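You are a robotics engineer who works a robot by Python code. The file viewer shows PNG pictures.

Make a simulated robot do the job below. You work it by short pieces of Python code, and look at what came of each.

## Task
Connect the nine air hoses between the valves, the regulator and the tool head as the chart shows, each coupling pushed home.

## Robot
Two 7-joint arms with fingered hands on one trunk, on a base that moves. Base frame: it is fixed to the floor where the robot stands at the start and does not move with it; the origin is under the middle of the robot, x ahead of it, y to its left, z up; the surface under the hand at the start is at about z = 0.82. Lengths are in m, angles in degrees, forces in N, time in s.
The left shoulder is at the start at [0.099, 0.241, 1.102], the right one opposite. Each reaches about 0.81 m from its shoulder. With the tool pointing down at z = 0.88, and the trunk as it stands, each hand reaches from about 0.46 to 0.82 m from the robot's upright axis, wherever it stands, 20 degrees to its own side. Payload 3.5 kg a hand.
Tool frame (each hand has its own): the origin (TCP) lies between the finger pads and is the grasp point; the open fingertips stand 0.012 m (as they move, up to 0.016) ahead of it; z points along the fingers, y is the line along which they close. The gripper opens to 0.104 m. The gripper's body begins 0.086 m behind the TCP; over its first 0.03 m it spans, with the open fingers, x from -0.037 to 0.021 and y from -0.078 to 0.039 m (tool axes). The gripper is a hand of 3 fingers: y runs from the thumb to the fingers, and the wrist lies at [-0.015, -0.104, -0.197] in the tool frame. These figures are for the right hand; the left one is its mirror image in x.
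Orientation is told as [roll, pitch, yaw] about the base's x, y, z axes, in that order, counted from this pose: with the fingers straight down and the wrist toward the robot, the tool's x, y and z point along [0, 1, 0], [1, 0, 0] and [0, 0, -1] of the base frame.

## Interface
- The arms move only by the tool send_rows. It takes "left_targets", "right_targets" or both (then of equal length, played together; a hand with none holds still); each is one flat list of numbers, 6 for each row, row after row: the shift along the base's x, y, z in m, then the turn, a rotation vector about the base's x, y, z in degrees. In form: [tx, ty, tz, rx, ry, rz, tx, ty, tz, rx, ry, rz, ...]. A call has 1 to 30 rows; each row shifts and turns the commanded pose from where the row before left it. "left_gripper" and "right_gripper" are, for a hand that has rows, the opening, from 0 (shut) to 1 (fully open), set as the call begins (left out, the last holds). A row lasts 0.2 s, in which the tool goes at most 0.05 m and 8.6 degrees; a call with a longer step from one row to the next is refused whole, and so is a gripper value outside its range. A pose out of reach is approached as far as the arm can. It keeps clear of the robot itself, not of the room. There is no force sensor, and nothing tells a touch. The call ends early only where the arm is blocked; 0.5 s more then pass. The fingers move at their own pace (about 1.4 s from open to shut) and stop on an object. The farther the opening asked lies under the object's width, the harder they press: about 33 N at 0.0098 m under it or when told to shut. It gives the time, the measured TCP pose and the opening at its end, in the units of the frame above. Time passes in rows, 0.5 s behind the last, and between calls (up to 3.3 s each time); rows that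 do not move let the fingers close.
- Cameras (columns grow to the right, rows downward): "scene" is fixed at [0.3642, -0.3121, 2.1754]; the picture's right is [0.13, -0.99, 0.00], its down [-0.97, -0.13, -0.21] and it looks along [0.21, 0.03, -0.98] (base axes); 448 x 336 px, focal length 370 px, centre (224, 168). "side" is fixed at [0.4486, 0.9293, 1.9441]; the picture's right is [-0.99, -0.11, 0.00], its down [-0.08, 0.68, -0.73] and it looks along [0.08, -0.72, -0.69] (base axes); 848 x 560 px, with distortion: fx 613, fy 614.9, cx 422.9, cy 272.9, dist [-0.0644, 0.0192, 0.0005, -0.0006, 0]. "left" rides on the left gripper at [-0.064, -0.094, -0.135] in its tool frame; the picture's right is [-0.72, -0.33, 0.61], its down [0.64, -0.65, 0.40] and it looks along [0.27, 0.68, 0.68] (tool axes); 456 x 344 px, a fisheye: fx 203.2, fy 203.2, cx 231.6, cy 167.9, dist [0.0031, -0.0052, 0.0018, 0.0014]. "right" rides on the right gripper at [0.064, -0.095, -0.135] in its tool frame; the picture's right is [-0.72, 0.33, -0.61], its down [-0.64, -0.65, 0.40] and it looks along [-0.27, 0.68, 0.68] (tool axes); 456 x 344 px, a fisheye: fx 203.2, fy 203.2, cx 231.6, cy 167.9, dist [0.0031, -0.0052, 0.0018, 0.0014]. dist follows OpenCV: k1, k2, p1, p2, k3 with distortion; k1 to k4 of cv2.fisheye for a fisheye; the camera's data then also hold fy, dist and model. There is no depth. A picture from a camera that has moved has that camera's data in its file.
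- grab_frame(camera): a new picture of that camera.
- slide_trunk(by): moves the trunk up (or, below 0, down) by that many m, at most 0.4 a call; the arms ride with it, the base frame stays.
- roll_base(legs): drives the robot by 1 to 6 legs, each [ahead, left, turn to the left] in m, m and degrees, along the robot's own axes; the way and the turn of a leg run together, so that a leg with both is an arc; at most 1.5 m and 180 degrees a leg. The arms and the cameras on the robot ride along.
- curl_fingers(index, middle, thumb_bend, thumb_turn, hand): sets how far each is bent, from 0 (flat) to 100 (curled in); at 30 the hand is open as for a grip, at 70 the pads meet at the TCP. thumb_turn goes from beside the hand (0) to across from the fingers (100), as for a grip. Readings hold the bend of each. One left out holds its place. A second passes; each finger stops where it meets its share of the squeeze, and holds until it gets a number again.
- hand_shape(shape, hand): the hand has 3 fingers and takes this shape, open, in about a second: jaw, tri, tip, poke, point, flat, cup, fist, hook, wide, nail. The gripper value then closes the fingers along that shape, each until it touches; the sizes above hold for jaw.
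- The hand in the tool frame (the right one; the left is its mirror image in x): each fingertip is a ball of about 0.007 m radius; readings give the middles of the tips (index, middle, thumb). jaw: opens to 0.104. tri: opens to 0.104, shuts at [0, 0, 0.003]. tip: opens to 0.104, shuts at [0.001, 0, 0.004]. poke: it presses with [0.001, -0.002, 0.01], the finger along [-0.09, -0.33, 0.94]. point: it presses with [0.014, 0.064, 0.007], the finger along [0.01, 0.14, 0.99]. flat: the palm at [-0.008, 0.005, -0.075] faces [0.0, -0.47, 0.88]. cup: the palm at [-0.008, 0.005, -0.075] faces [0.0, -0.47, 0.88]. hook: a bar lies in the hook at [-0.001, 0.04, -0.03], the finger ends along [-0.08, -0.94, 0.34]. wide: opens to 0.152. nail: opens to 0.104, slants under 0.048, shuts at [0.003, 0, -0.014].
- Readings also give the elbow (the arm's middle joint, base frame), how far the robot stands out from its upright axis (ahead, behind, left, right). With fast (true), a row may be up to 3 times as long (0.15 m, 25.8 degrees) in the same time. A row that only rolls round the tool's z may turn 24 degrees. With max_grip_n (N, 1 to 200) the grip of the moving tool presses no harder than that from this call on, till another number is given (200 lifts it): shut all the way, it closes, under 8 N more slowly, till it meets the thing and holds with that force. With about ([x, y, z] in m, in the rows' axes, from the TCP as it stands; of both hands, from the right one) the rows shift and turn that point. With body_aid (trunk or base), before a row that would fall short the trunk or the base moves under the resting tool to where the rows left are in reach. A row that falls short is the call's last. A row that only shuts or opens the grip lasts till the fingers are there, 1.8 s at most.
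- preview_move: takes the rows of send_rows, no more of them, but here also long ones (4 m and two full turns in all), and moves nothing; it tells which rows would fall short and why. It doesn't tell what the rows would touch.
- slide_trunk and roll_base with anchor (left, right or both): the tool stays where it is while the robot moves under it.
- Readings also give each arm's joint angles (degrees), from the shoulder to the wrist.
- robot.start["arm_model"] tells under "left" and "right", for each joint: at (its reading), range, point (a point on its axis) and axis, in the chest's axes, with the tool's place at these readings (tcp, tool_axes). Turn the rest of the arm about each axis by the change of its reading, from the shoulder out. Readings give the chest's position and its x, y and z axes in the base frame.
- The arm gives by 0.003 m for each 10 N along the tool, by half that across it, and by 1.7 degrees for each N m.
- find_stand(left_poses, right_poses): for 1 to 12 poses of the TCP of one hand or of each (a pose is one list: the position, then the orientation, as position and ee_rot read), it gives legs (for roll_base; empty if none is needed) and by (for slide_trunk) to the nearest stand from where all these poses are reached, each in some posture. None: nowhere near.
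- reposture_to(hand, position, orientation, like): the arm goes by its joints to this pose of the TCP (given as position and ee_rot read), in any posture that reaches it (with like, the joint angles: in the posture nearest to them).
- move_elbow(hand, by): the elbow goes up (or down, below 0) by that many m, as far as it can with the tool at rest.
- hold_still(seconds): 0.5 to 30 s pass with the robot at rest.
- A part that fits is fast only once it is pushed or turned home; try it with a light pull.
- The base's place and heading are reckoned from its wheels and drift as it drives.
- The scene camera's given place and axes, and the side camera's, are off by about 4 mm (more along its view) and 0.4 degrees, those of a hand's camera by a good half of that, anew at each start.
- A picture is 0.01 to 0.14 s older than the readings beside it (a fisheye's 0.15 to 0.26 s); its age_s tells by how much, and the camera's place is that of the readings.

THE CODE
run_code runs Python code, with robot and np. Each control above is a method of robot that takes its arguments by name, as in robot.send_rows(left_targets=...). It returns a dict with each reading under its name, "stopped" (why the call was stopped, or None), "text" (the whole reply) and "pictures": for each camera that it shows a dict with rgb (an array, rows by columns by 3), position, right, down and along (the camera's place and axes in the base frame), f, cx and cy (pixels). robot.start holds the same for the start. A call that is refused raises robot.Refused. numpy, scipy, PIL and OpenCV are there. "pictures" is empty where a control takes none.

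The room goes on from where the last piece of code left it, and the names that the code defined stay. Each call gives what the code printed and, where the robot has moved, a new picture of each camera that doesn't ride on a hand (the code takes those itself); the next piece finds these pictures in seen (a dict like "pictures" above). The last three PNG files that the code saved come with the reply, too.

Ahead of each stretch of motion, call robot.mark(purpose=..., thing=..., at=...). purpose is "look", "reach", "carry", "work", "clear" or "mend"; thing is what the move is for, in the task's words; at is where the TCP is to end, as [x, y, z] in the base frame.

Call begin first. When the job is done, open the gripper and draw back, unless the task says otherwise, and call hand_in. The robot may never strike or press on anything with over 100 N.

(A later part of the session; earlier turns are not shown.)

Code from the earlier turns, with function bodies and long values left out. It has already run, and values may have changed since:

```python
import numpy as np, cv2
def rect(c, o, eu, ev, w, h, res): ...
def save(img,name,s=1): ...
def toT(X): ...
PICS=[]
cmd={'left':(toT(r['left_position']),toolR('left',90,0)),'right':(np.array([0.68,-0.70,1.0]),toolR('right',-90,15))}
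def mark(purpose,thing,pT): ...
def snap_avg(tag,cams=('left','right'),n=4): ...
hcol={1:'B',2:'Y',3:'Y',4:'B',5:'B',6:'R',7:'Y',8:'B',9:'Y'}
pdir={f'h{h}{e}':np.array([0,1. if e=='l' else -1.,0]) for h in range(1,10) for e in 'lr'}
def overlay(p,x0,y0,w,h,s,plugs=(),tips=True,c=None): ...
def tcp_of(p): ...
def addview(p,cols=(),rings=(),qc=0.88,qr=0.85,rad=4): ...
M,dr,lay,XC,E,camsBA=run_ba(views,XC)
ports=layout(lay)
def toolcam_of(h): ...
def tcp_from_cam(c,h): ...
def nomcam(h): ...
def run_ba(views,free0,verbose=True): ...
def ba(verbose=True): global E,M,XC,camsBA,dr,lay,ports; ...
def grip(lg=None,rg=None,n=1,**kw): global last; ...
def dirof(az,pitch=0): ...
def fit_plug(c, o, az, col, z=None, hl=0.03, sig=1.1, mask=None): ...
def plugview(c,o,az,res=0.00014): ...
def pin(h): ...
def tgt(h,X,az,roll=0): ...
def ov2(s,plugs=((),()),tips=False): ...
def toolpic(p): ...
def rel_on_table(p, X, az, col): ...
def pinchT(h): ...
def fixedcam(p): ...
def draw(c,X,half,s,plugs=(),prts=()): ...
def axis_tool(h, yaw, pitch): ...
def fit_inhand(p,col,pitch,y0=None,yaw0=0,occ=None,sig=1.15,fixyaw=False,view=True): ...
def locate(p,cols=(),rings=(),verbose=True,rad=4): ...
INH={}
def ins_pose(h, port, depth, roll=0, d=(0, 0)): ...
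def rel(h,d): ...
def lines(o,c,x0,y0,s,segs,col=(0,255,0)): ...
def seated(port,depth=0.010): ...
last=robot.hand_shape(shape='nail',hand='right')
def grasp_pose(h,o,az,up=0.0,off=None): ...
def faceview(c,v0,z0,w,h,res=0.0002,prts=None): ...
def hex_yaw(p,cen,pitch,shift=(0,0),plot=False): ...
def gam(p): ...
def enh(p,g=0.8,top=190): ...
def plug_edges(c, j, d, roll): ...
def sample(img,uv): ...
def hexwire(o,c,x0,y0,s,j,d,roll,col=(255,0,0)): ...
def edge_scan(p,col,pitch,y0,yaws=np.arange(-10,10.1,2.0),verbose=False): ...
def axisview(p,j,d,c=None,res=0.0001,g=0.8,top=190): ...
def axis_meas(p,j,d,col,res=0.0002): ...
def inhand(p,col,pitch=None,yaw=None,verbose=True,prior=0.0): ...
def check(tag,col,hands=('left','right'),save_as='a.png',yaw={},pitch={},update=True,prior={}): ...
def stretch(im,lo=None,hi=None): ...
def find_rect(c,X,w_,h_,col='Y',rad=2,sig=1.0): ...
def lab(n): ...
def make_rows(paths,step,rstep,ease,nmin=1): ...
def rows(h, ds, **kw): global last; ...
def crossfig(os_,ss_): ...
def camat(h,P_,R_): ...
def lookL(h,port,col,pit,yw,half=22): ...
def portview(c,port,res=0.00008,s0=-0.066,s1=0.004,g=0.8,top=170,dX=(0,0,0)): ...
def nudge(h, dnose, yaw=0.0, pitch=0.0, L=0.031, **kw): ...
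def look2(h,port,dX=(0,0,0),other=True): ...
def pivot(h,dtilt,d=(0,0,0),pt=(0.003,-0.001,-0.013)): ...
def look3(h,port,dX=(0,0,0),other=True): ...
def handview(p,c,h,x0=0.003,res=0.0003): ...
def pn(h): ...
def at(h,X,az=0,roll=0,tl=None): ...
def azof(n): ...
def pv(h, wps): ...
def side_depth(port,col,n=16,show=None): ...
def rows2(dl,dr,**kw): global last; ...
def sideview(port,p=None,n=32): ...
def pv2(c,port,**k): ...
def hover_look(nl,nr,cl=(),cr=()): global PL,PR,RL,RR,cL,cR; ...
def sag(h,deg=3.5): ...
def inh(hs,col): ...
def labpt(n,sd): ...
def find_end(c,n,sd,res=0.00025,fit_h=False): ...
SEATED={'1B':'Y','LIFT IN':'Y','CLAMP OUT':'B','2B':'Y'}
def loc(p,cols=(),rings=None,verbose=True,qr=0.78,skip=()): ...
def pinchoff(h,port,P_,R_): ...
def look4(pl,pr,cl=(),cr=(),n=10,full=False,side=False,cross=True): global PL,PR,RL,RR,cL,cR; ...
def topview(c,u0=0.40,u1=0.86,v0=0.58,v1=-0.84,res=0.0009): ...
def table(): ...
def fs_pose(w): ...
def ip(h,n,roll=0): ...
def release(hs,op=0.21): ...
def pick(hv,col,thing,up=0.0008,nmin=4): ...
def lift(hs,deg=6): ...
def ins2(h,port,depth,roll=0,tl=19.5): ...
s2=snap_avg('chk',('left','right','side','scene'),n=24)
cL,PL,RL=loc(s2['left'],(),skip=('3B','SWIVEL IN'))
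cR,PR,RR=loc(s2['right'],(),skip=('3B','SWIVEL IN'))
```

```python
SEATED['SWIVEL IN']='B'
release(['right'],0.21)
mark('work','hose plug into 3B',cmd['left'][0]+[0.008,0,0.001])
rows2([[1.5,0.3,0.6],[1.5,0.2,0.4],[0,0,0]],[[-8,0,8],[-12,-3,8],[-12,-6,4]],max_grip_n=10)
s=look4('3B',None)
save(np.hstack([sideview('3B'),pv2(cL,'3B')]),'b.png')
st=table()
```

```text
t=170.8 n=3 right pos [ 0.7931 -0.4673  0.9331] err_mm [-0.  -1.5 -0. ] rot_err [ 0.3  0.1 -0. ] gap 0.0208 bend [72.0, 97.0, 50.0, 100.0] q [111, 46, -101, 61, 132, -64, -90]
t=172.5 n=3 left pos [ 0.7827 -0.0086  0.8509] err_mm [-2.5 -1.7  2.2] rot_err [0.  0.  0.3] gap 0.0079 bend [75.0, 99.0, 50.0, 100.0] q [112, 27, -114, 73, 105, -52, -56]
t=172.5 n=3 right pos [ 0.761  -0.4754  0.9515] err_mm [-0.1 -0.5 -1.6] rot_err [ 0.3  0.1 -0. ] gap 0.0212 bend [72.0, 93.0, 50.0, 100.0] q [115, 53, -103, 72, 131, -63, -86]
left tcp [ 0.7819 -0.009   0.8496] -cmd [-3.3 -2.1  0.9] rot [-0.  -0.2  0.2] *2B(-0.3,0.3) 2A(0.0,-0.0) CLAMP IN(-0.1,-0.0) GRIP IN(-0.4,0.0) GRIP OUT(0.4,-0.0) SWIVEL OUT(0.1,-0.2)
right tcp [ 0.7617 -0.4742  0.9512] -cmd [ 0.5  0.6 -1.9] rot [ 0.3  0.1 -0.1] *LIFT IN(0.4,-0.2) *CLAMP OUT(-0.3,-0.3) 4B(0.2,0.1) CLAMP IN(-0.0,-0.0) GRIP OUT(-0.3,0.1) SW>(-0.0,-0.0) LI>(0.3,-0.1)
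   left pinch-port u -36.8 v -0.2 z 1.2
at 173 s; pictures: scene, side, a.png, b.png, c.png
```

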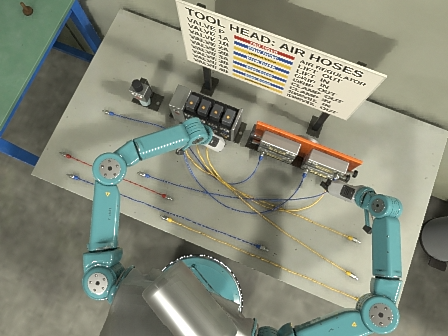

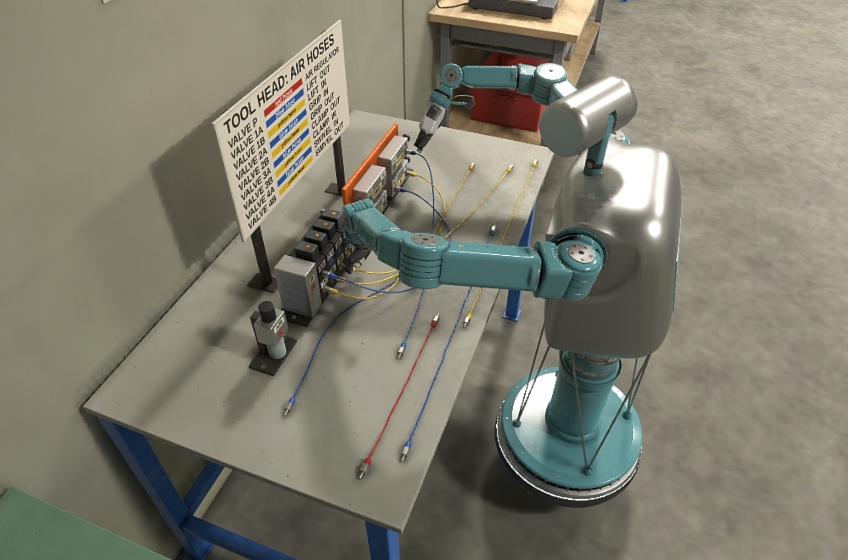

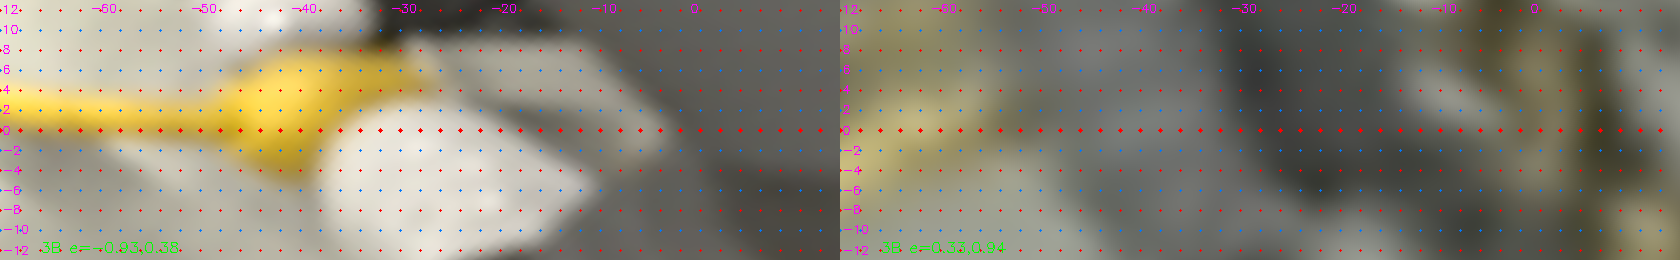

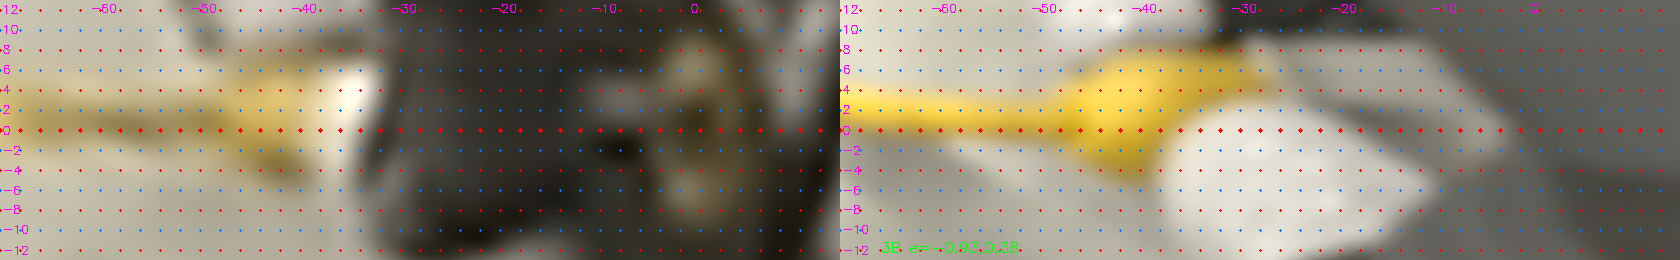

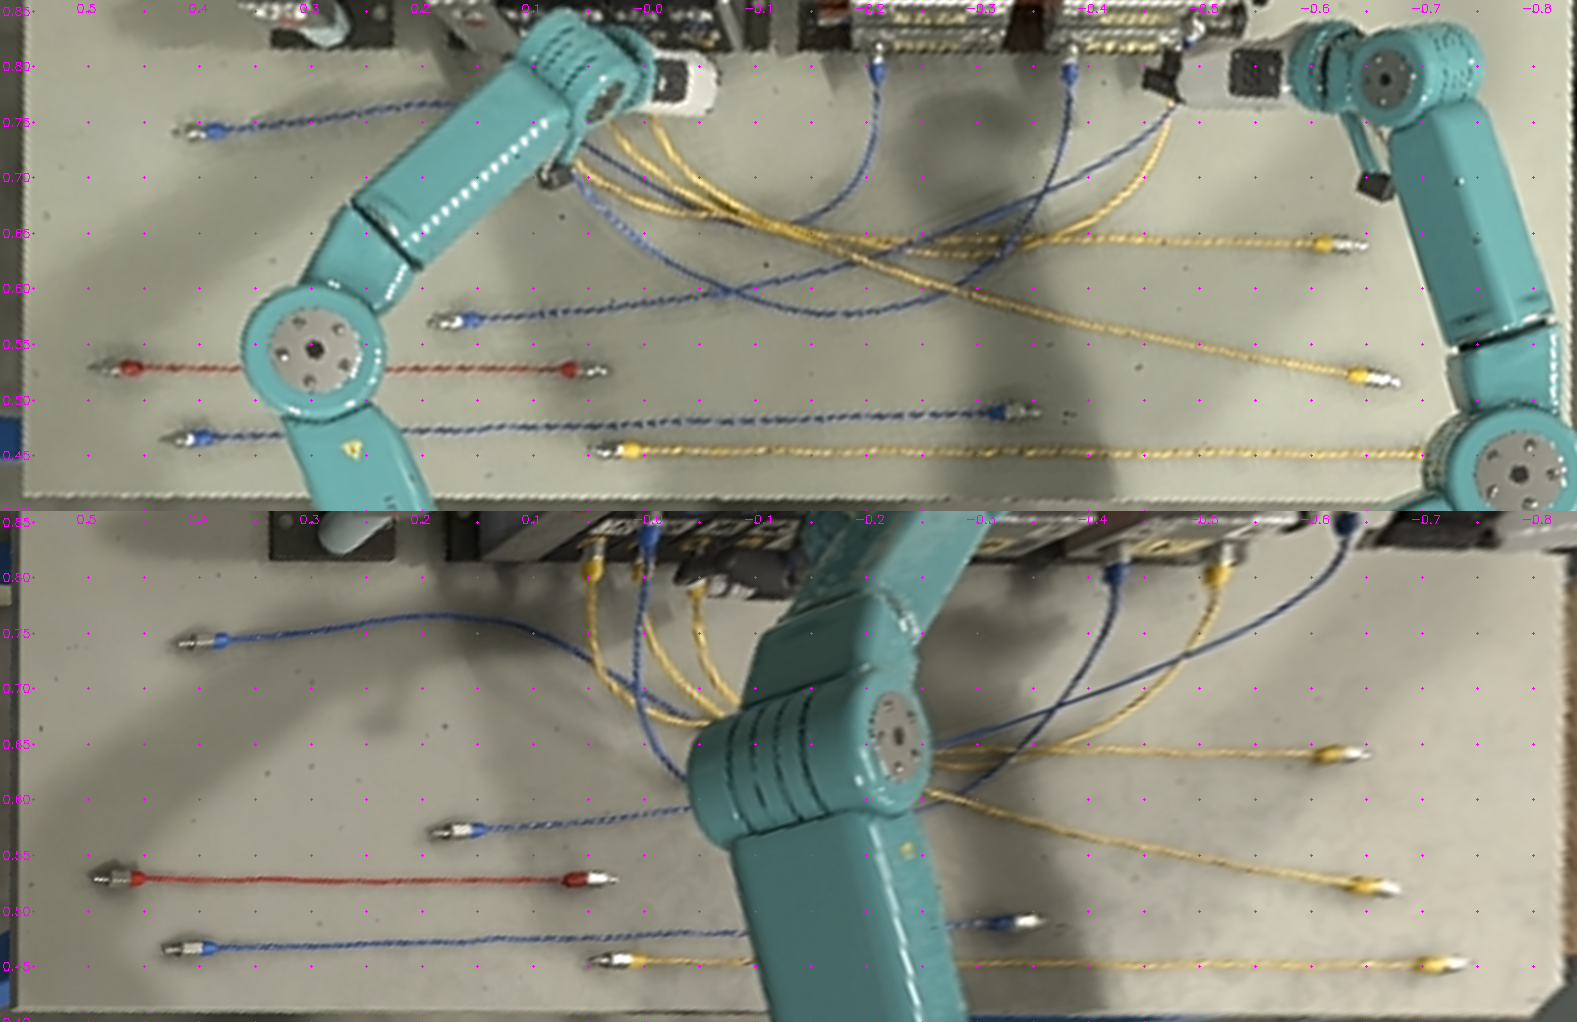

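```python
rows2([[-0.4,1.0,-0.2],[0,0.8,-0.2],[0,0,0]],None,max_grip_n=10)
s=look4('3B',None)
save(np.hstack([sideview('3B'),pv2(cL,'3B')]),'b.png')
cS=fixedcam(st['side']); cT=fixedcam(st['scene'])
for n,g,az in(('h7r',(0.522,-0.643),-102),('h5l',(0.573,0.155),95),('h3r',(0.641,-0.612),-91),('h1l',(0.742,0.385),96)):
    a=fit_plug(cS,np.r_[g,XC[n][2]],az,hcol[int(n[1])]); b=fit_plug(cT,np.r_[g,XC[n][2]],az,hcol[int(n[1])]); print(n,XC[n],a,b)
    XC[n]=(a[0]+b[0])/2; pdir[n]=dirof((a[1]+b[1])/2)
```

```text
t=173.2 n=3 left pos [ 0.7839 -0.0066  0.8496] err_mm [-0.9 -1.5  1.3] rot_err [0.  0.  0.3] gap 0.0084 bend [75.0, 99.0, 50.0, 100.0] q [112, 27, -113, 74, 105, -52, -56]
left tcp [ 0.7824 -0.0071  0.8483] -cmd [-2.4 -2.  -0. ] rot [-0.  -0.1  0.3] *2B(-0.4,0.2) *1A(0.2,0.8) 2A(0.1,-0.2) CLAMP IN(-0.1,-0.1) GRIP IN(-0.3,-0.0) GRIP OUT(0.5,-0.0)
right tcp [ 0.7618 -0.4741  0.9511] -cmd [ 0.7  0.7 -2. ] rot [ 0.2  0.1 -0.1] *LIFT IN(0.4,-0.3) *CLAMP OUT(-0.2,-0.2) CLAMP IN(0.1,-0.0) GRIP OUT(-0.3,0.2) SW>(0.0,0.0) LI>(0.3,-0.1)
   left pinch-port u -36.3 v 1.7 z -0.2
h7r [ 0.5139 -0.7475  0.8258] (array([ 0.5226, -0.6418,  0.8258]), np.float64(-100.36751802646582), np.float64(0.9783820495416276)) (array([ 0.5224, -0.6409,  0.8258]), np.float64(-100.49834148599045), np.float64(0.9774126004222621))
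h5l [0.5684 0.4842 0.8258] (array([0.5718, 0.1559, 0.8258]), np.float64(94.38356983583134), np.float64(0.9933568389892953)) (array([0.5721, 0.1561, 0.8258]), np.float64(94.04277394124811), np.float64(0.9851934026554915))
h3r [ 0.6406 -0.6109  0.8257] (array([ 0.6406, -0.6109,  0.8257]), np.float64(-91.15019631213345), np.float64(0.9797584057447949)) (array([ 0.6402, -0.6097,  0.8257]), np.float64(-92.6492356279369), np.float64(0.9815483119798594))
h1l [0.7417 0.3852 0.8257] (array([0.7418, 0.3855, 0.8257]), np.float64(95.59104360451366), np.float64(0.9952909081311498)) (array([0.7417, 0.3854, 0.8257]), np.float64(94.45305683899731), np.float64(0.9922562842274134))
at 173 s; pictures: scene, side, a.png, b.png
```

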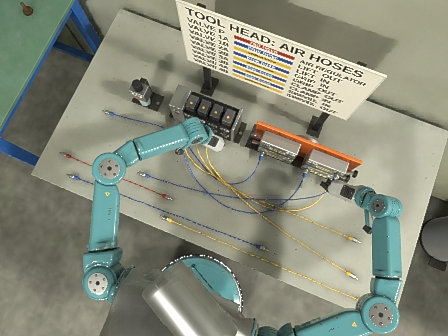

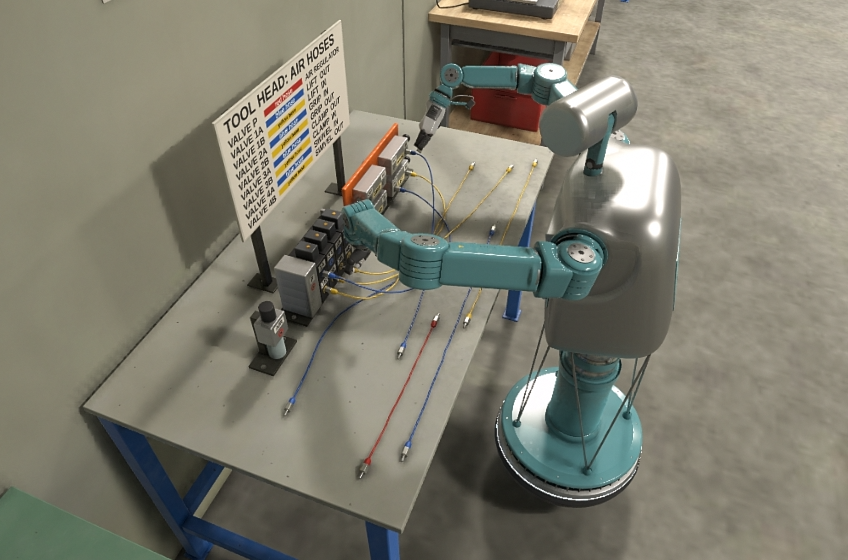

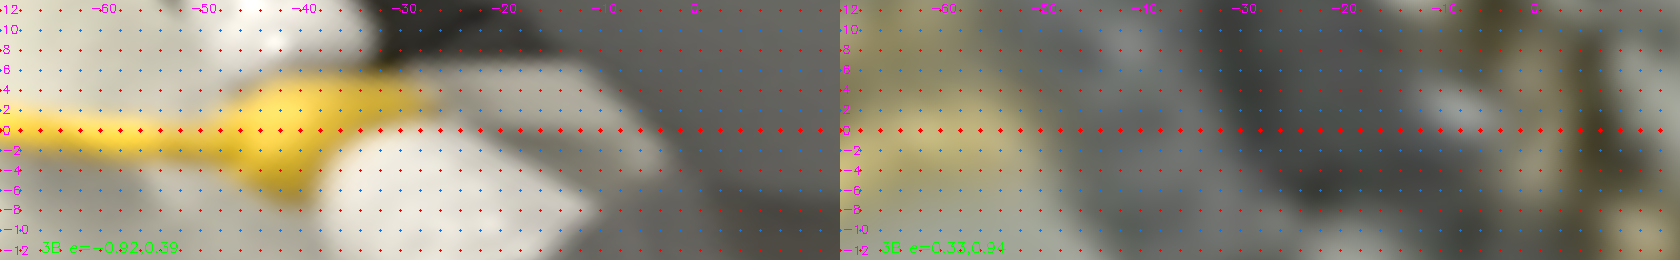

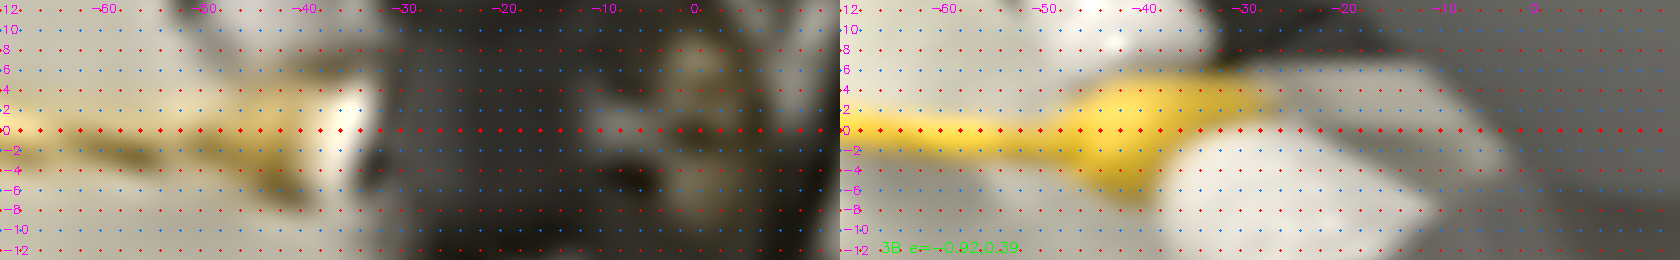

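```python
rows2([[2.5,0.2,0],[2.5,0.3,0],[0,0,0]],None,max_grip_n=10)
s=look4('3B',None)
save(np.hstack([sideview('3B'),pv2(cL,'3B')]),'b.png')
```

```text
t=174.2 n=3 left pos [ 0.7835 -0.0063  0.8488] err_mm [-6.4 -1.7  0.5] rot_err [0.1 0.1 0.1] gap 0.0087 bend [75.0, 100.0, 50.0, 100.0] q [111, 27, -113, 72, 105, -52, -57]
left tcp [ 0.7829 -0.0078  0.8473] -cmd [-7.  -3.2 -1. ] rot [0.  0.1 0.2] *2B(-0.4,0.4) 2A(0.0,-0.1) CLAMP IN(-0.1,0.0) GRIP IN(-0.6,-0.0) GRIP OUT(0.6,-0.0)
right tcp [ 0.7607 -0.4744  0.952 ] -cmd [-0.4  0.5 -1.2] rot [ 0.2 -0.  -0.1] *LIFT IN(0.3,-0.3) *CLAMP OUT(-0.1,-0.1) CLAMP IN(0.0,0.0) GRIP OUT(-0.2,0.3) SW>(0.0,-0.1) LI>(0.1,-0.1)
   left pinch-port u -35.8 v 0.9 z -1.1
at 174 s; pictures: scene, side, a.png, b.png
```

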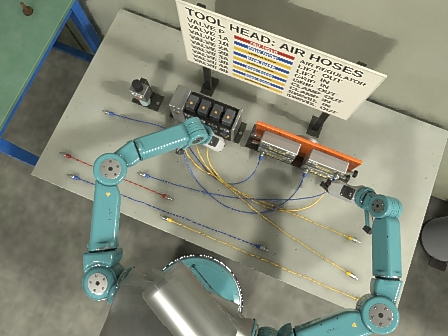

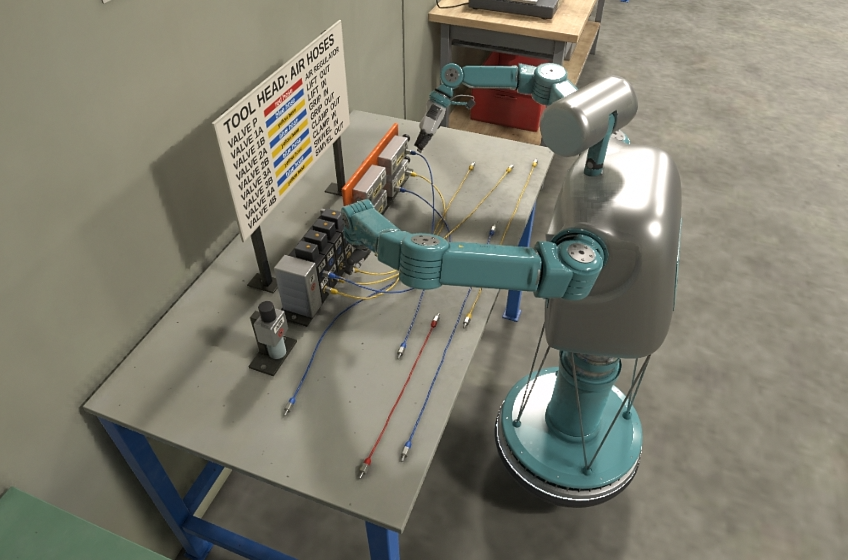

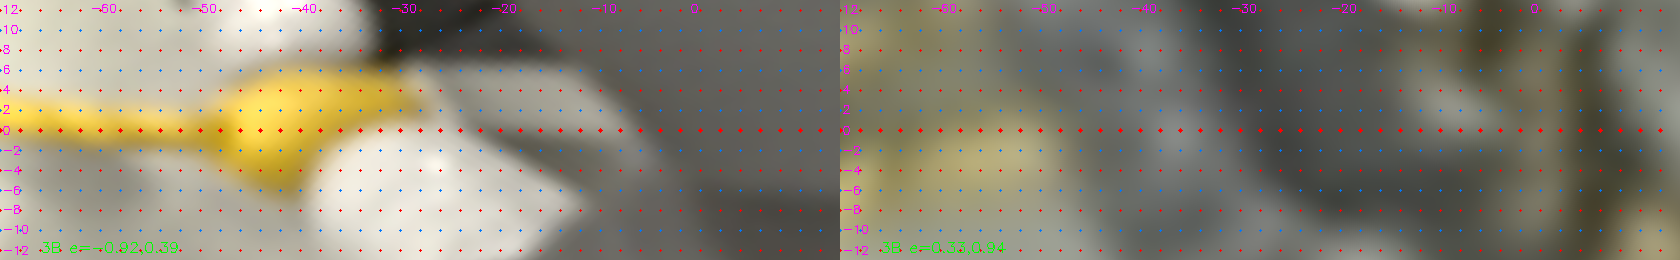

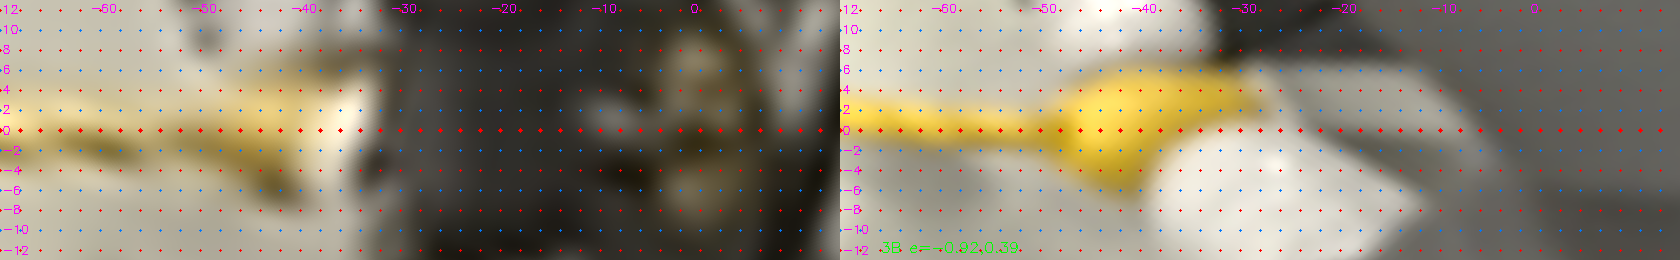

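```python
for i,p in enumerate(PICS):
    if i>170:
        try:
            r=p['read']; print(i,p.get('tag'),p['name'],r['time_s'],np.round(toT(np.array(r['left_position'])),4),np.round(toT(np.array(r['right_position'])),4))
        except Exception as e: print(i,type(p),e)
```

```text
171 chk right 110.2 [0.7846 0.0357 0.8476] [ 0.784  -0.2051  0.8492]
172 chk left 111.2 [0.7891 0.0356 0.8484] [ 0.784  -0.2052  0.8493]
173 chk right 111.2 [0.7891 0.0356 0.8484] [ 0.784  -0.2052  0.8493]
174 chk left 112.7 [0.7949 0.0355 0.8476] [ 0.7914 -0.2034  0.8489]
175 chk right 112.7 [0.7949 0.0355 0.8476] [ 0.7914 -0.2034  0.8489]
176 chk left 113.4 [0.7951 0.0359 0.8476] [ 0.791  -0.2061  0.8477]
177 chk right 113.4 [0.7951 0.0359 0.8476] [ 0.791  -0.2061  0.8477]
178 chk left 114.2 [0.7947 0.036  0.8479] [ 0.7958 -0.2061  0.8481]
179 chk right 114.2 [0.7947 0.036  0.8479] [ 0.7958 -0.2061  0.8481]
180 chk left 115.5 [0.7973 0.0363 0.848 ] [ 0.7924 -0.2073  0.8477]
181 chk right 115.5 [0.7973 0.0363 0.848 ] [ 0.7924 -0.2073  0.8477]
182 chk left 117.2 [0.7973 0.0361 0.848 ] [ 0.7932 -0.2056  0.8492]
183 chk right 117.2 [0.7973 0.0361 0.848 ] [ 0.7932 -0.2056  0.8492]
184 chk left 118.2 [0.7961 0.0375 0.8491] [ 0.7935 -0.2068  0.8473]
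185 chk right 118.2 [0.7961 0.0375 0.8491] [ 0.7935 -0.2068  0.8473]
186 hover left 124.3 [ 0.6166 -0.0059  0.8461] [ 0.612  -0.7392  0.8428]
187 hover right 124.3 [ 0.6166 -0.0059  0.8461] [ 0.612  -0.7392  0.8428]
188 side side 124.3 [ 0.6166 -0.0059  0.8461] [ 0.612  -0.7392  0.8428]
189 side side 124.3 [ 0.6166 -0.0059  0.8461] [ 0.612  -0.7392  0.8428]
190 side side 124.3 [ 0.6166 -0.0059  0.8461] [ 0.612  -0.7392  0.8428]
191 closed left 126.4 [ 0.6203 -0.005   0.816 ] [ 0.6145 -0.7407  0.817 ]
192 closed right 126.4 [ 0.6203 -0.005   0.816 ] [ 0.6145 -0.7407  0.817 ]
193 closed left 127.4 [ 0.6183 -0.0033  0.8159] [ 0.6142 -0.7401  0.8153]
194 closed right 127.4 [ 0.6183 -0.0033  0.8159] [ 0.6142 -0.7401  0.8153]
195 chk left 132.3 [0.7807 0.0785 0.9015] [ 0.7738 -0.3759  0.846 ]
196 chk right 132.3 [0.7807 0.0785 0.9015] [ 0.7738 -0.3759  0.846 ]
197 chk left 132.3 [0.7807 0.0785 0.9015] [ 0.7738 -0.3759  0.846 ]
198 chk right 132.3 [0.7807 0.0785 0.9015] [ 0.7738 -0.3759  0.846 ]
199 side side 132.3 [0.7807 0.0785 0.9015] [ 0.7738 -0.3759  0.846 ]
200 chk left 133.1 [0.7826 0.0766 0.8963] [ 0.7802 -0.3758  0.8465]
201 chk right 133.1 [0.7826 0.0766 0.8963] [ 0.7802 -0.3758  0.8465]
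202 side side 133.1 [0.7826 0.0766 0.8963] [ 0.7802 -0.3758  0.8465]
203 chk left 134.1 [0.7875 0.0748 0.8965] [ 0.7858 -0.3749  0.8467]
204 chk right 134.1 [0.7875 0.0748 0.8965] [ 0.7858 -0.3749  0.8467]
205 side side 134.1 [0.7875 0.0748 0.8965] [ 0.7858 -0.3749  0.8467]
206 chk left 135.3 [0.7881 0.0749 0.9024] [ 0.7904 -0.3734  0.85  ]
207 chk right 135.3 [0.7881 0.0749 0.9024] [ 0.7904 -0.3734  0.85  ]
208 side side 135.3 [0.7881 0.0749 0.9024] [ 0.7904 -0.3734  0.85  ]
209 chk left 136.0 [0.7908 0.0754 0.903 ] [ 0.7905 -0.3735  0.8497]
210 chk right 136.0 [0.7908 0.0754 0.903 ] [ 0.7905 -0.3735  0.8497]
211 chk left 137.4 [0.7989 0.0762 0.9026] [ 0.7887 -0.3744  0.8505]
212 chk left 138.9 [0.7984 0.0763 0.903 ] [ 0.7973 -0.376   0.8485]
213 chk right 138.9 [0.7984 0.0763 0.903 ] [ 0.7973 -0.376   0.8485]
214 side side 138.9 [0.7984 0.0763 0.903 ] [ 0.7973 -0.376   0.8485]
215 chk left 140.1 [0.7967 0.0771 0.9034] [ 0.7971 -0.3764  0.8486]
216 chk right 140.1 [0.7967 0.0771 0.9034] [ 0.7971 -0.3764  0.8486]
217 side side 140.1 [0.7967 0.0771 0.9034] [ 0.7971 -0.3764  0.8486]
218 table scene 140.1 [0.7967 0.0771 0.9034] [ 0.7971 -0.3764  0.8486]
219 table side 140.1 [0.7967 0.0771 0.9034] [ 0.7971 -0.3764  0.8486]
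220 hover left 144.8 [0.7272 0.1007 0.9556] [ 0.564  -0.2406  0.8443]
221 hover right 144.8 [0.7272 0.1007 0.9556] [ 0.564  -0.2406  0.8443]
222 hover left 149.7 [0.7272 0.1005 0.9557] [ 0.5674 -0.3265  0.8179]
223 hover right 149.7 [0.7272 0.1005 0.9557] [ 0.5674 -0.3265  0.8179]
224 closed right 151.6 [0.7272 0.1005 0.9554] [ 0.5648 -0.3238  0.8149]
225 hover left 156.0 [ 0.5176 -0.0237  0.8404] [ 0.7731 -0.4659  0.9235]
226 hover right 156.0 [ 0.5176 -0.0237  0.8404] [ 0.7731 -0.4659  0.9235]
227 chk right 156.0 [ 0.5176 -0.0237  0.8404] [ 0.7731 -0.4659  0.9235]
228 side side 156.0 [ 0.5176 -0.0237  0.8404] [ 0.7731 -0.4659  0.9235]
229 closed left 159.4 [ 0.5175 -0.0225  0.8164] [ 0.7729 -0.4663  0.9235]
230 chk left 163.7 [ 0.7792 -0.0081  0.8438] [ 0.7793 -0.4643  0.9234]
231 chk right 163.7 [ 0.7792 -0.0081  0.8438] [ 0.7793 -0.4643  0.9234]
232 side side 163.7 [ 0.7792 -0.0081  0.8438] [ 0.7793 -0.4643  0.9234]
233 chk left 164.5 [ 0.7821 -0.007   0.847 ] [ 0.7795 -0.4658  0.9246]
234 chk right 164.5 [ 0.7821 -0.007   0.847 ] [ 0.7795 -0.4658  0.9246]
235 side side 164.5 [ 0.7821 -0.007   0.847 ] [ 0.7795 -0.4658  0.9246]
236 chk left 165.6 [ 0.7837 -0.0119  0.8491] [ 0.7837 -0.4664  0.9263]
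237 chk right 165.6 [ 0.7837 -0.0119  0.8491] [ 0.7837 -0.4664  0.9263]
238 side side 165.6 [ 0.7837 -0.0119  0.8491] [ 0.7837 -0.4664  0.9263]
239 chk left 165.6 [ 0.7837 -0.0119  0.8491] [ 0.7837 -0.4664  0.9263]
240 chk right 165.6 [ 0.7837 -0.0119  0.8491] [ 0.7837 -0.4664  0.9263]
241 chk side 165.6 [ 0.7837 -0.0119  0.8491] [ 0.7837 -0.4664  0.9263]
242 chk scene 165.6 [ 0.7837 -0.0119  0.8491] [ 0.7837 -0.4664  0.9263]
243 chk left 168.1 [ 0.7822 -0.0095  0.849 ] [ 0.7948 -0.4655  0.9259]
244 chk right 168.1 [ 0.7822 -0.0095  0.849 ] [ 0.7948 -0.4655  0.9259]
245 side side 168.1 [ 0.7822 -0.0095  0.849 ] [ 0.7948 -0.4655  0.9259]
246 side side 168.1 [ 0.7822 -0.0095  0.849 ] [ 0.7948 -0.4655  0.9259]
247 chk left 169.7 [ 0.7802 -0.0095  0.8491] [ 0.7919 -0.4662  0.926 ]
248 chk right 169.7 [ 0.7802 -0.0095  0.8491] [ 0.7919 -0.4662  0.926 ]
249 side side 169.7 [ 0.7802 -0.0095  0.8491] [ 0.7919 -0.4662  0.926 ]
250 side side 169.7 [ 0.7802 -0.0095  0.8491] [ 0.7919 -0.4662  0.926 ]
251 chk left 172.5 [ 0.7827 -0.0086  0.8509] [ 0.761  -0.4754  0.9515]
252 chk right 172.5 [ 0.7827 -0.0086  0.8509] [ 0.761  -0.4754  0.9515]
253 side side 172.5 [ 0.7827 -0.0086  0.8509] [ 0.761  -0.4754  0.9515]
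254 table scene 172.5 [ 0.7827 -0.0086  0.8509] [ 0.761  -0.4754  0.9515]
255 table side 172.5 [ 0.7827 -0.0086  0.8509] [ 0.761  -0.4754  0.9515]
256 chk left 173.2 [ 0.7839 -0.0066  0.8496] [ 0.761  -0.4753  0.9515]
257 chk right 173.2 [ 0.7839 -0.0066  0.8496] [ 0.761  -0.4753  0.9515]
258 side side 173.2 [ 0.7839 -0.0066  0.8496] [ 0.761  -0.4753  0.9515]
259 chk left 174.2 [ 0.7835 -0.0063  0.8488] [ 0.7598 -0.4739  0.9538]
260 chk right 174.2 [ 0.7835 -0.0063  0.8488] [ 0.7598 -0.4739  0.9538]
261 side side 174.2 [ 0.7835 -0.0063  0.8488] [ 0.7598 -0.4739  0.9538]
at 174 s; pictures: none, as the robot has not moved
```

```python
def locp(i,skip=tuple(SEATED)):
    return loc(PICS[i],(),verbose=False,skip=skip)
for i in range(156,172):
    p=PICS[i]; print(i,p.get('tag'),p['name'],p['read']['time_s'],np.round(toT(np.array(p['read']['left_position'])),4))
ims=[]
for i in (166,168,170,172):
    if PICS[i]['name']=='left' and PICS[i+1]['name']=='right':
        a=locp(i); b=locp(i+1); ims.append(np.hstack([pv2(a[0],'2B'),pv2(b[0],'2B')])); pinchoff('left','2B',a[1],a[2])
save(np.vstack(ims),'a.png')
ims=[]
for i in (170,182,195,203,215,220):
    c_=locp(i)[0]; 
    row=[]
    for n in('2B','3B','4B'):
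        im=rect(enh(c_,0.8,200),ports[n]+[0,0.014,0.014],[0,-1,0],[0,0,-1],0.028,0.028,0.0001)
        cv2.circle(im,(140,140),33,(255,0,0),1); cv2.circle(im,(140,140),1,(255,0,0),-1); row.append(im)
    ims.append(np.vstack(row))
save(np.hstack(ims),'b.png')
```

```text
156 side side 98.4 [0.664  0.1044 0.8449]
157 side side 98.4 [0.664  0.1044 0.8449]
158 in left 100.1 [0.6688 0.1054 0.8148]
159 in right 100.1 [0.6688 0.1054 0.8148]
160 side side 100.1 [0.6688 0.1054 0.8148]
161 in right 101.5 [0.6695 0.1028 0.816 ]
162 side side 101.5 [0.6695 0.1028 0.816 ]
163 closed left 102.8 [0.668  0.1046 0.8145]
164 standoff left 107.3 [0.7724 0.0362 0.85  ]
165 standoff right 107.3 [0.7724 0.0362 0.85  ]
166 chk left 108.4 [0.7805 0.038  0.8474]
167 chk right 108.4 [0.7805 0.038  0.8474]
168 chk left 109.1 [0.7815 0.0359 0.8472]
169 chk right 109.1 [0.7815 0.0359 0.8472]
170 chk left 110.2 [0.7846 0.0357 0.8476]
171 chk right 110.2 [0.7846 0.0357 0.8476]
   left pinch-port u -38.9 v 2.4 z -3.3
   left pinch-port u -39.0 v 0.2 z -2.5
   left pinch-port u -34.8 v -0.0 z -3.1
   left pinch-port u -31.1 v -0.6 z -3.1
at 174 s; pictures: a.png, b.png
```

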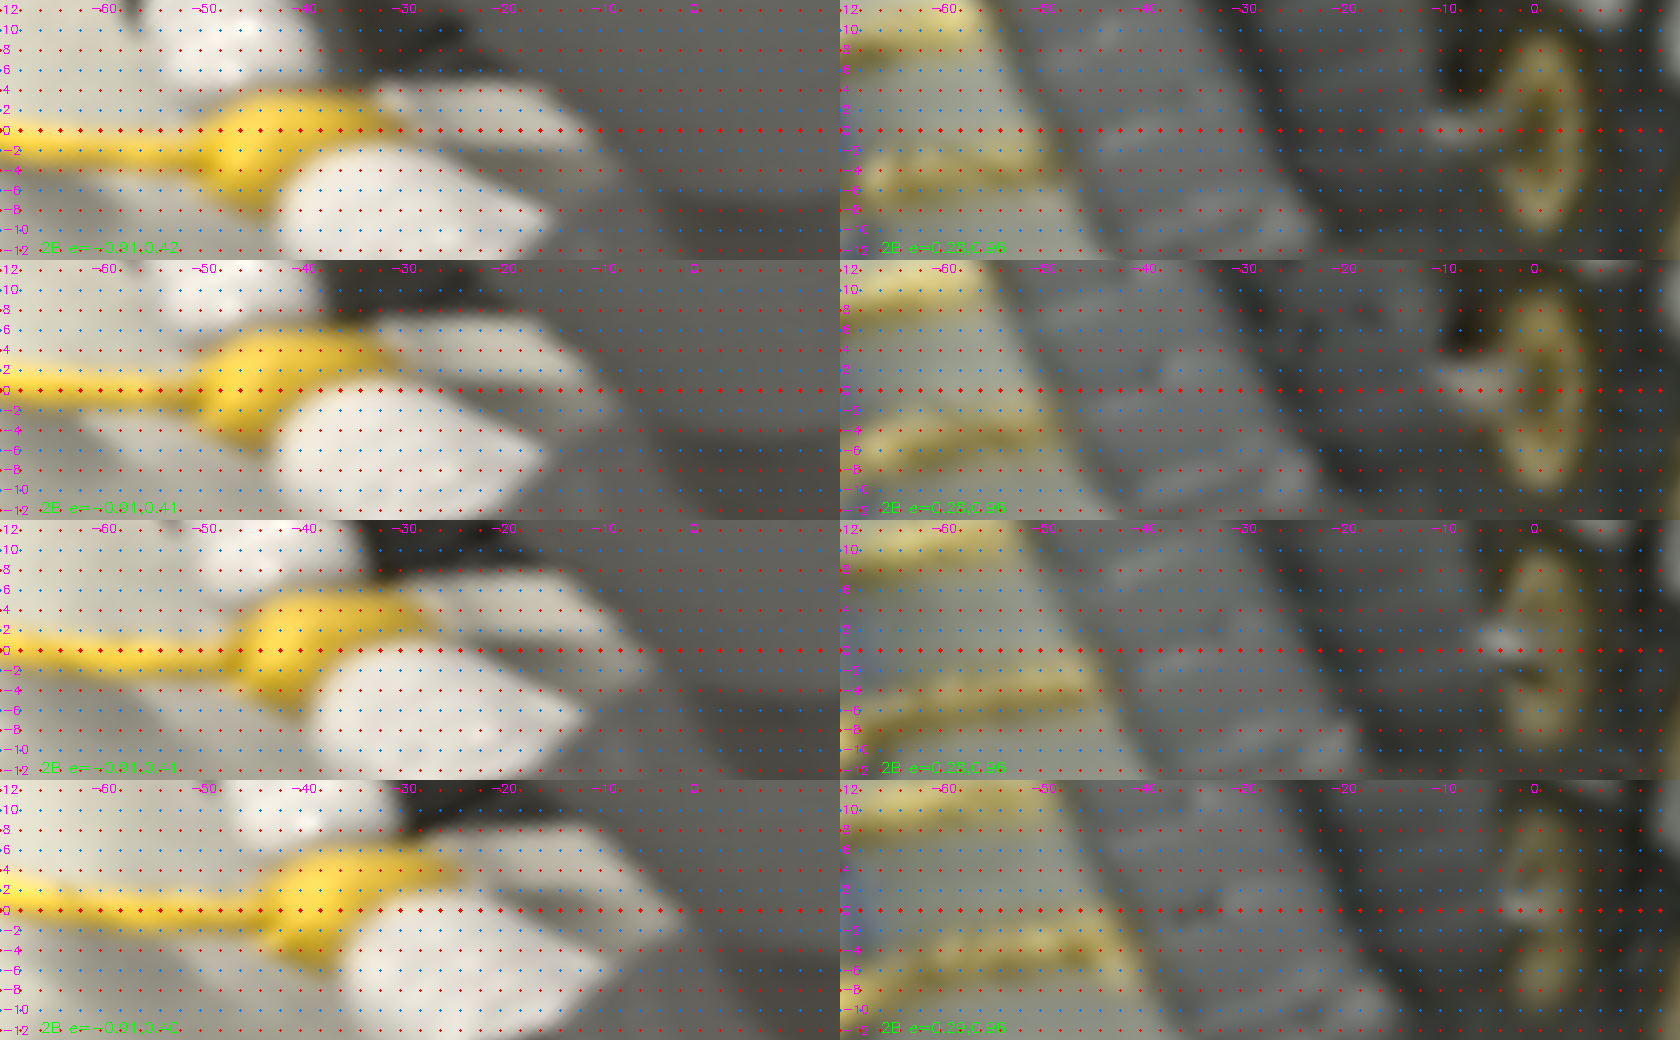

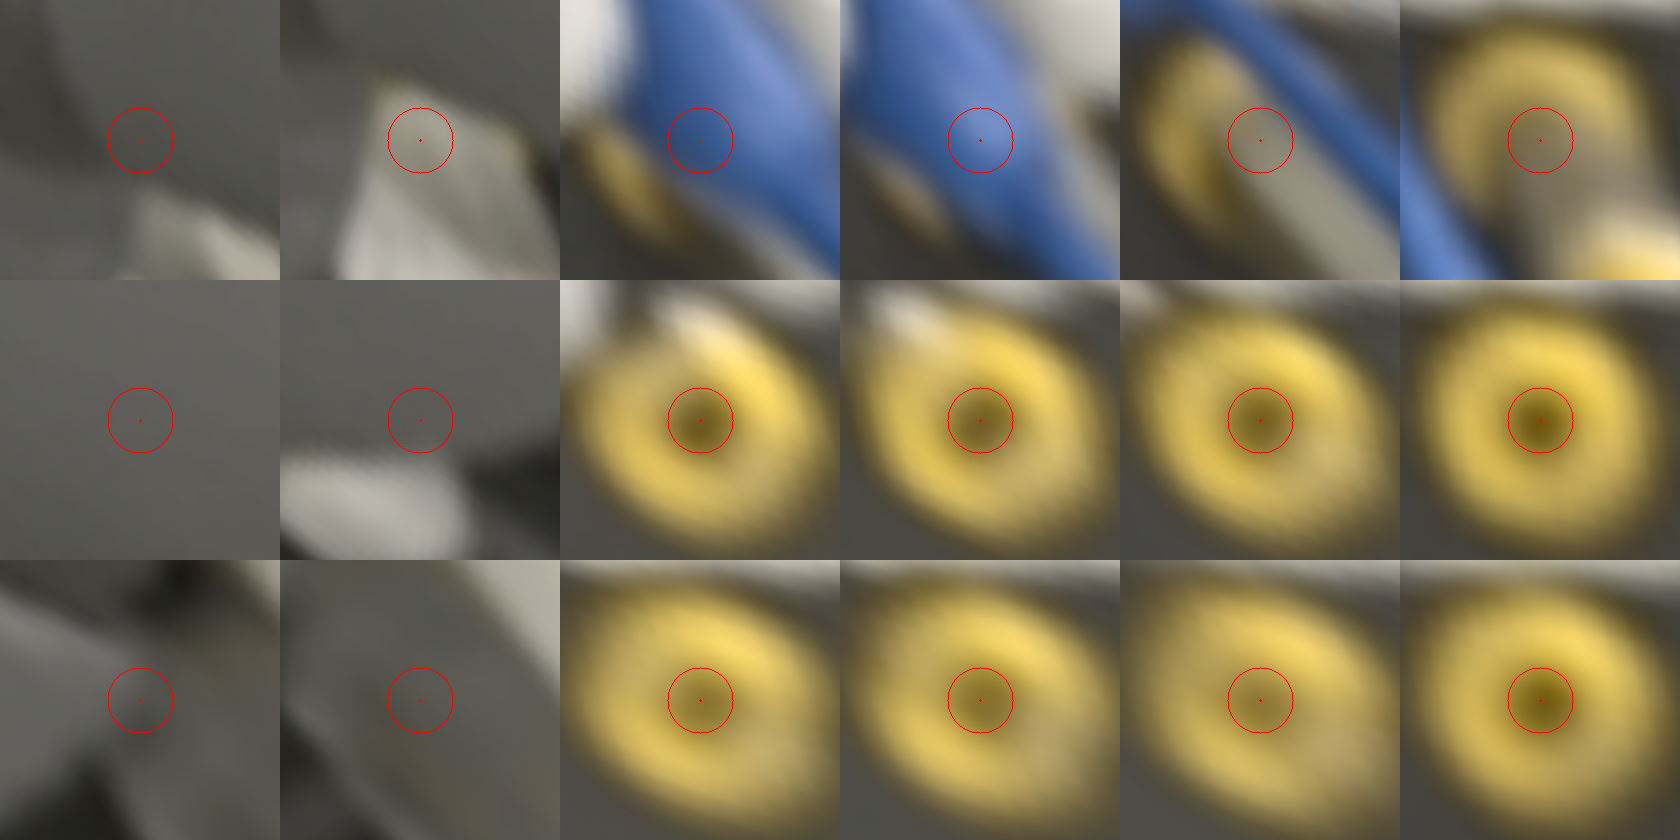

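```python
rows2([[-3,-0.3,0],[-3,-0.4,0],[-0.5,-0.8,-0.6],[0,-0.6,-0.4],[0,0,0]],None,max_grip_n=10)
s=look4('3B',None,n=16)
save(np.hstack([sideview('3B'),pv2(cL,'3B')]),'b.png')
```

```text
t=175.4 n=5 left pos [ 0.78   -0.0061  0.8485] err_mm [-3.3  0.6  1.2] rot_err [ 0.  -0.2  0.3] gap 0.008 bend [74.0, 99.0, 50.0, 100.0] q [112, 27, -113, 74, 104, -51, -56]
left tcp [ 0.7815 -0.0067  0.8481] -cmd [-1.9 -0.   0.8] rot [ 0.  -0.2  0.3] *2B(-0.5,0.4) 2A(-0.0,0.1) CLAMP IN(-0.2,0.1) GRIP IN(-0.5,0.0) GRIP OUT(0.3,-0.0) SWIVEL OUT(0.2,-0.1)
right tcp [ 0.7616 -0.4745  0.9515] -cmd [ 0.4  0.3 -1.6] rot [ 0.2  0.1 -0. ] *LIFT IN(0.4,-0.4) *CLAMP OUT(-0.1,0.0) CLAMP IN(0.1,0.0) GRIP OUT(-0.3,0.4) SW>(-0.1,-0.0) LI>(0.3,-0.2)
   left pinch-port u -37.2 v 2.0 z -0.4
at 175 s; pictures: scene, side, a.png, b.png
```

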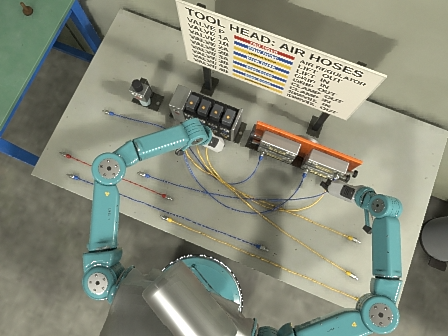

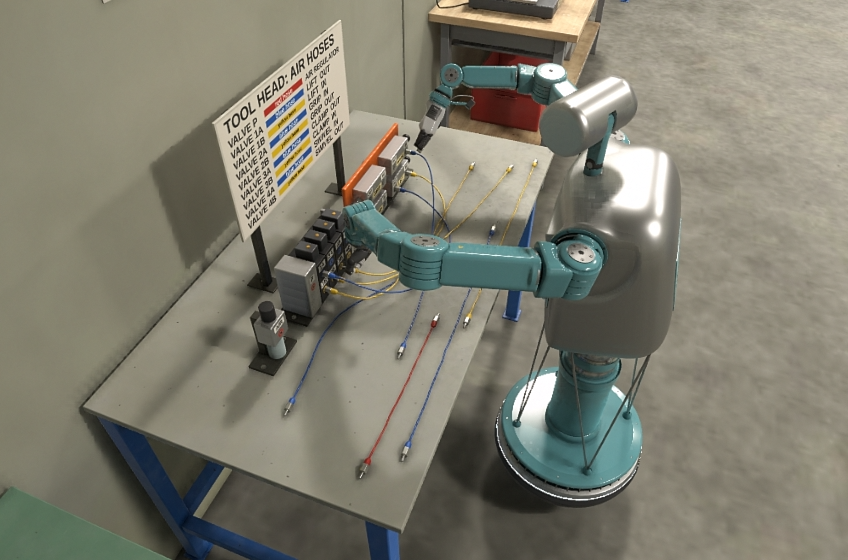

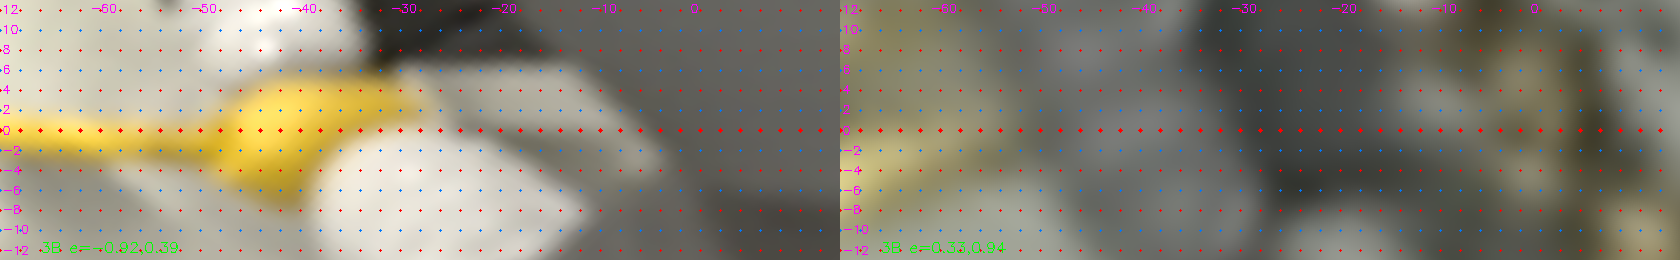

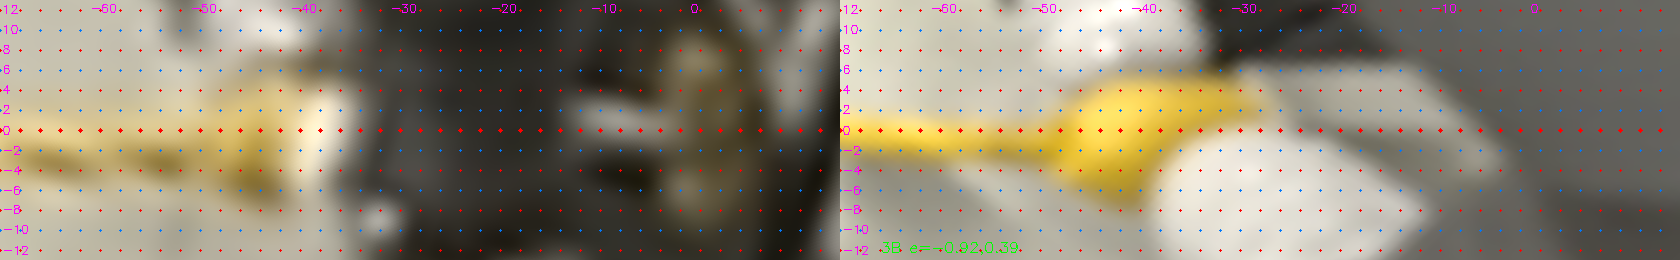

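```python
rows2([[0,-0.7,-0.5],[0,-0.5,-0.4],[0,0,0]],None,max_grip_n=10)
s=look4('3B',None,n=16)
save(np.hstack([sideview('3B'),pv2(cL,'3B')]),'b.png')
```

```text
t=176.2 n=3 left pos [ 0.7818 -0.0096  0.8479] err_mm [-1.5 -1.7  1.5] rot_err [ 0.  -0.1  0.2] gap 0.008 bend [74.0, 99.0, 50.0, 100.0] q [111, 27, -113, 74, 104, -51, -56]
left tcp [ 0.7816 -0.0096  0.8462] -cmd [-1.7 -1.7 -0.3] rot [ 0.  -0.1  0.2] *2B(-0.3,0.3) 2A(0.0,0.1) CLAMP IN(-0.4,0.0) GRIP OUT(0.3,0.0) SWIVEL OUT(0.1,-0.1)
right tcp [ 0.7616 -0.4744  0.9515] -cmd [ 0.4  0.4 -1.6] rot [ 0.2  0.1 -0. ] *LIFT IN(0.4,-0.4) *CLAMP OUT(-0.1,-0.1) CLAMP IN(0.1,0.0) GRIP OUT(-0.3,0.4) SW>(-0.1,-0.0) LI>(0.3,-0.2)
   left pinch-port u -37.1 v -0.8 z -2.3
at 176 s; pictures: scene, side, a.png, b.png
```

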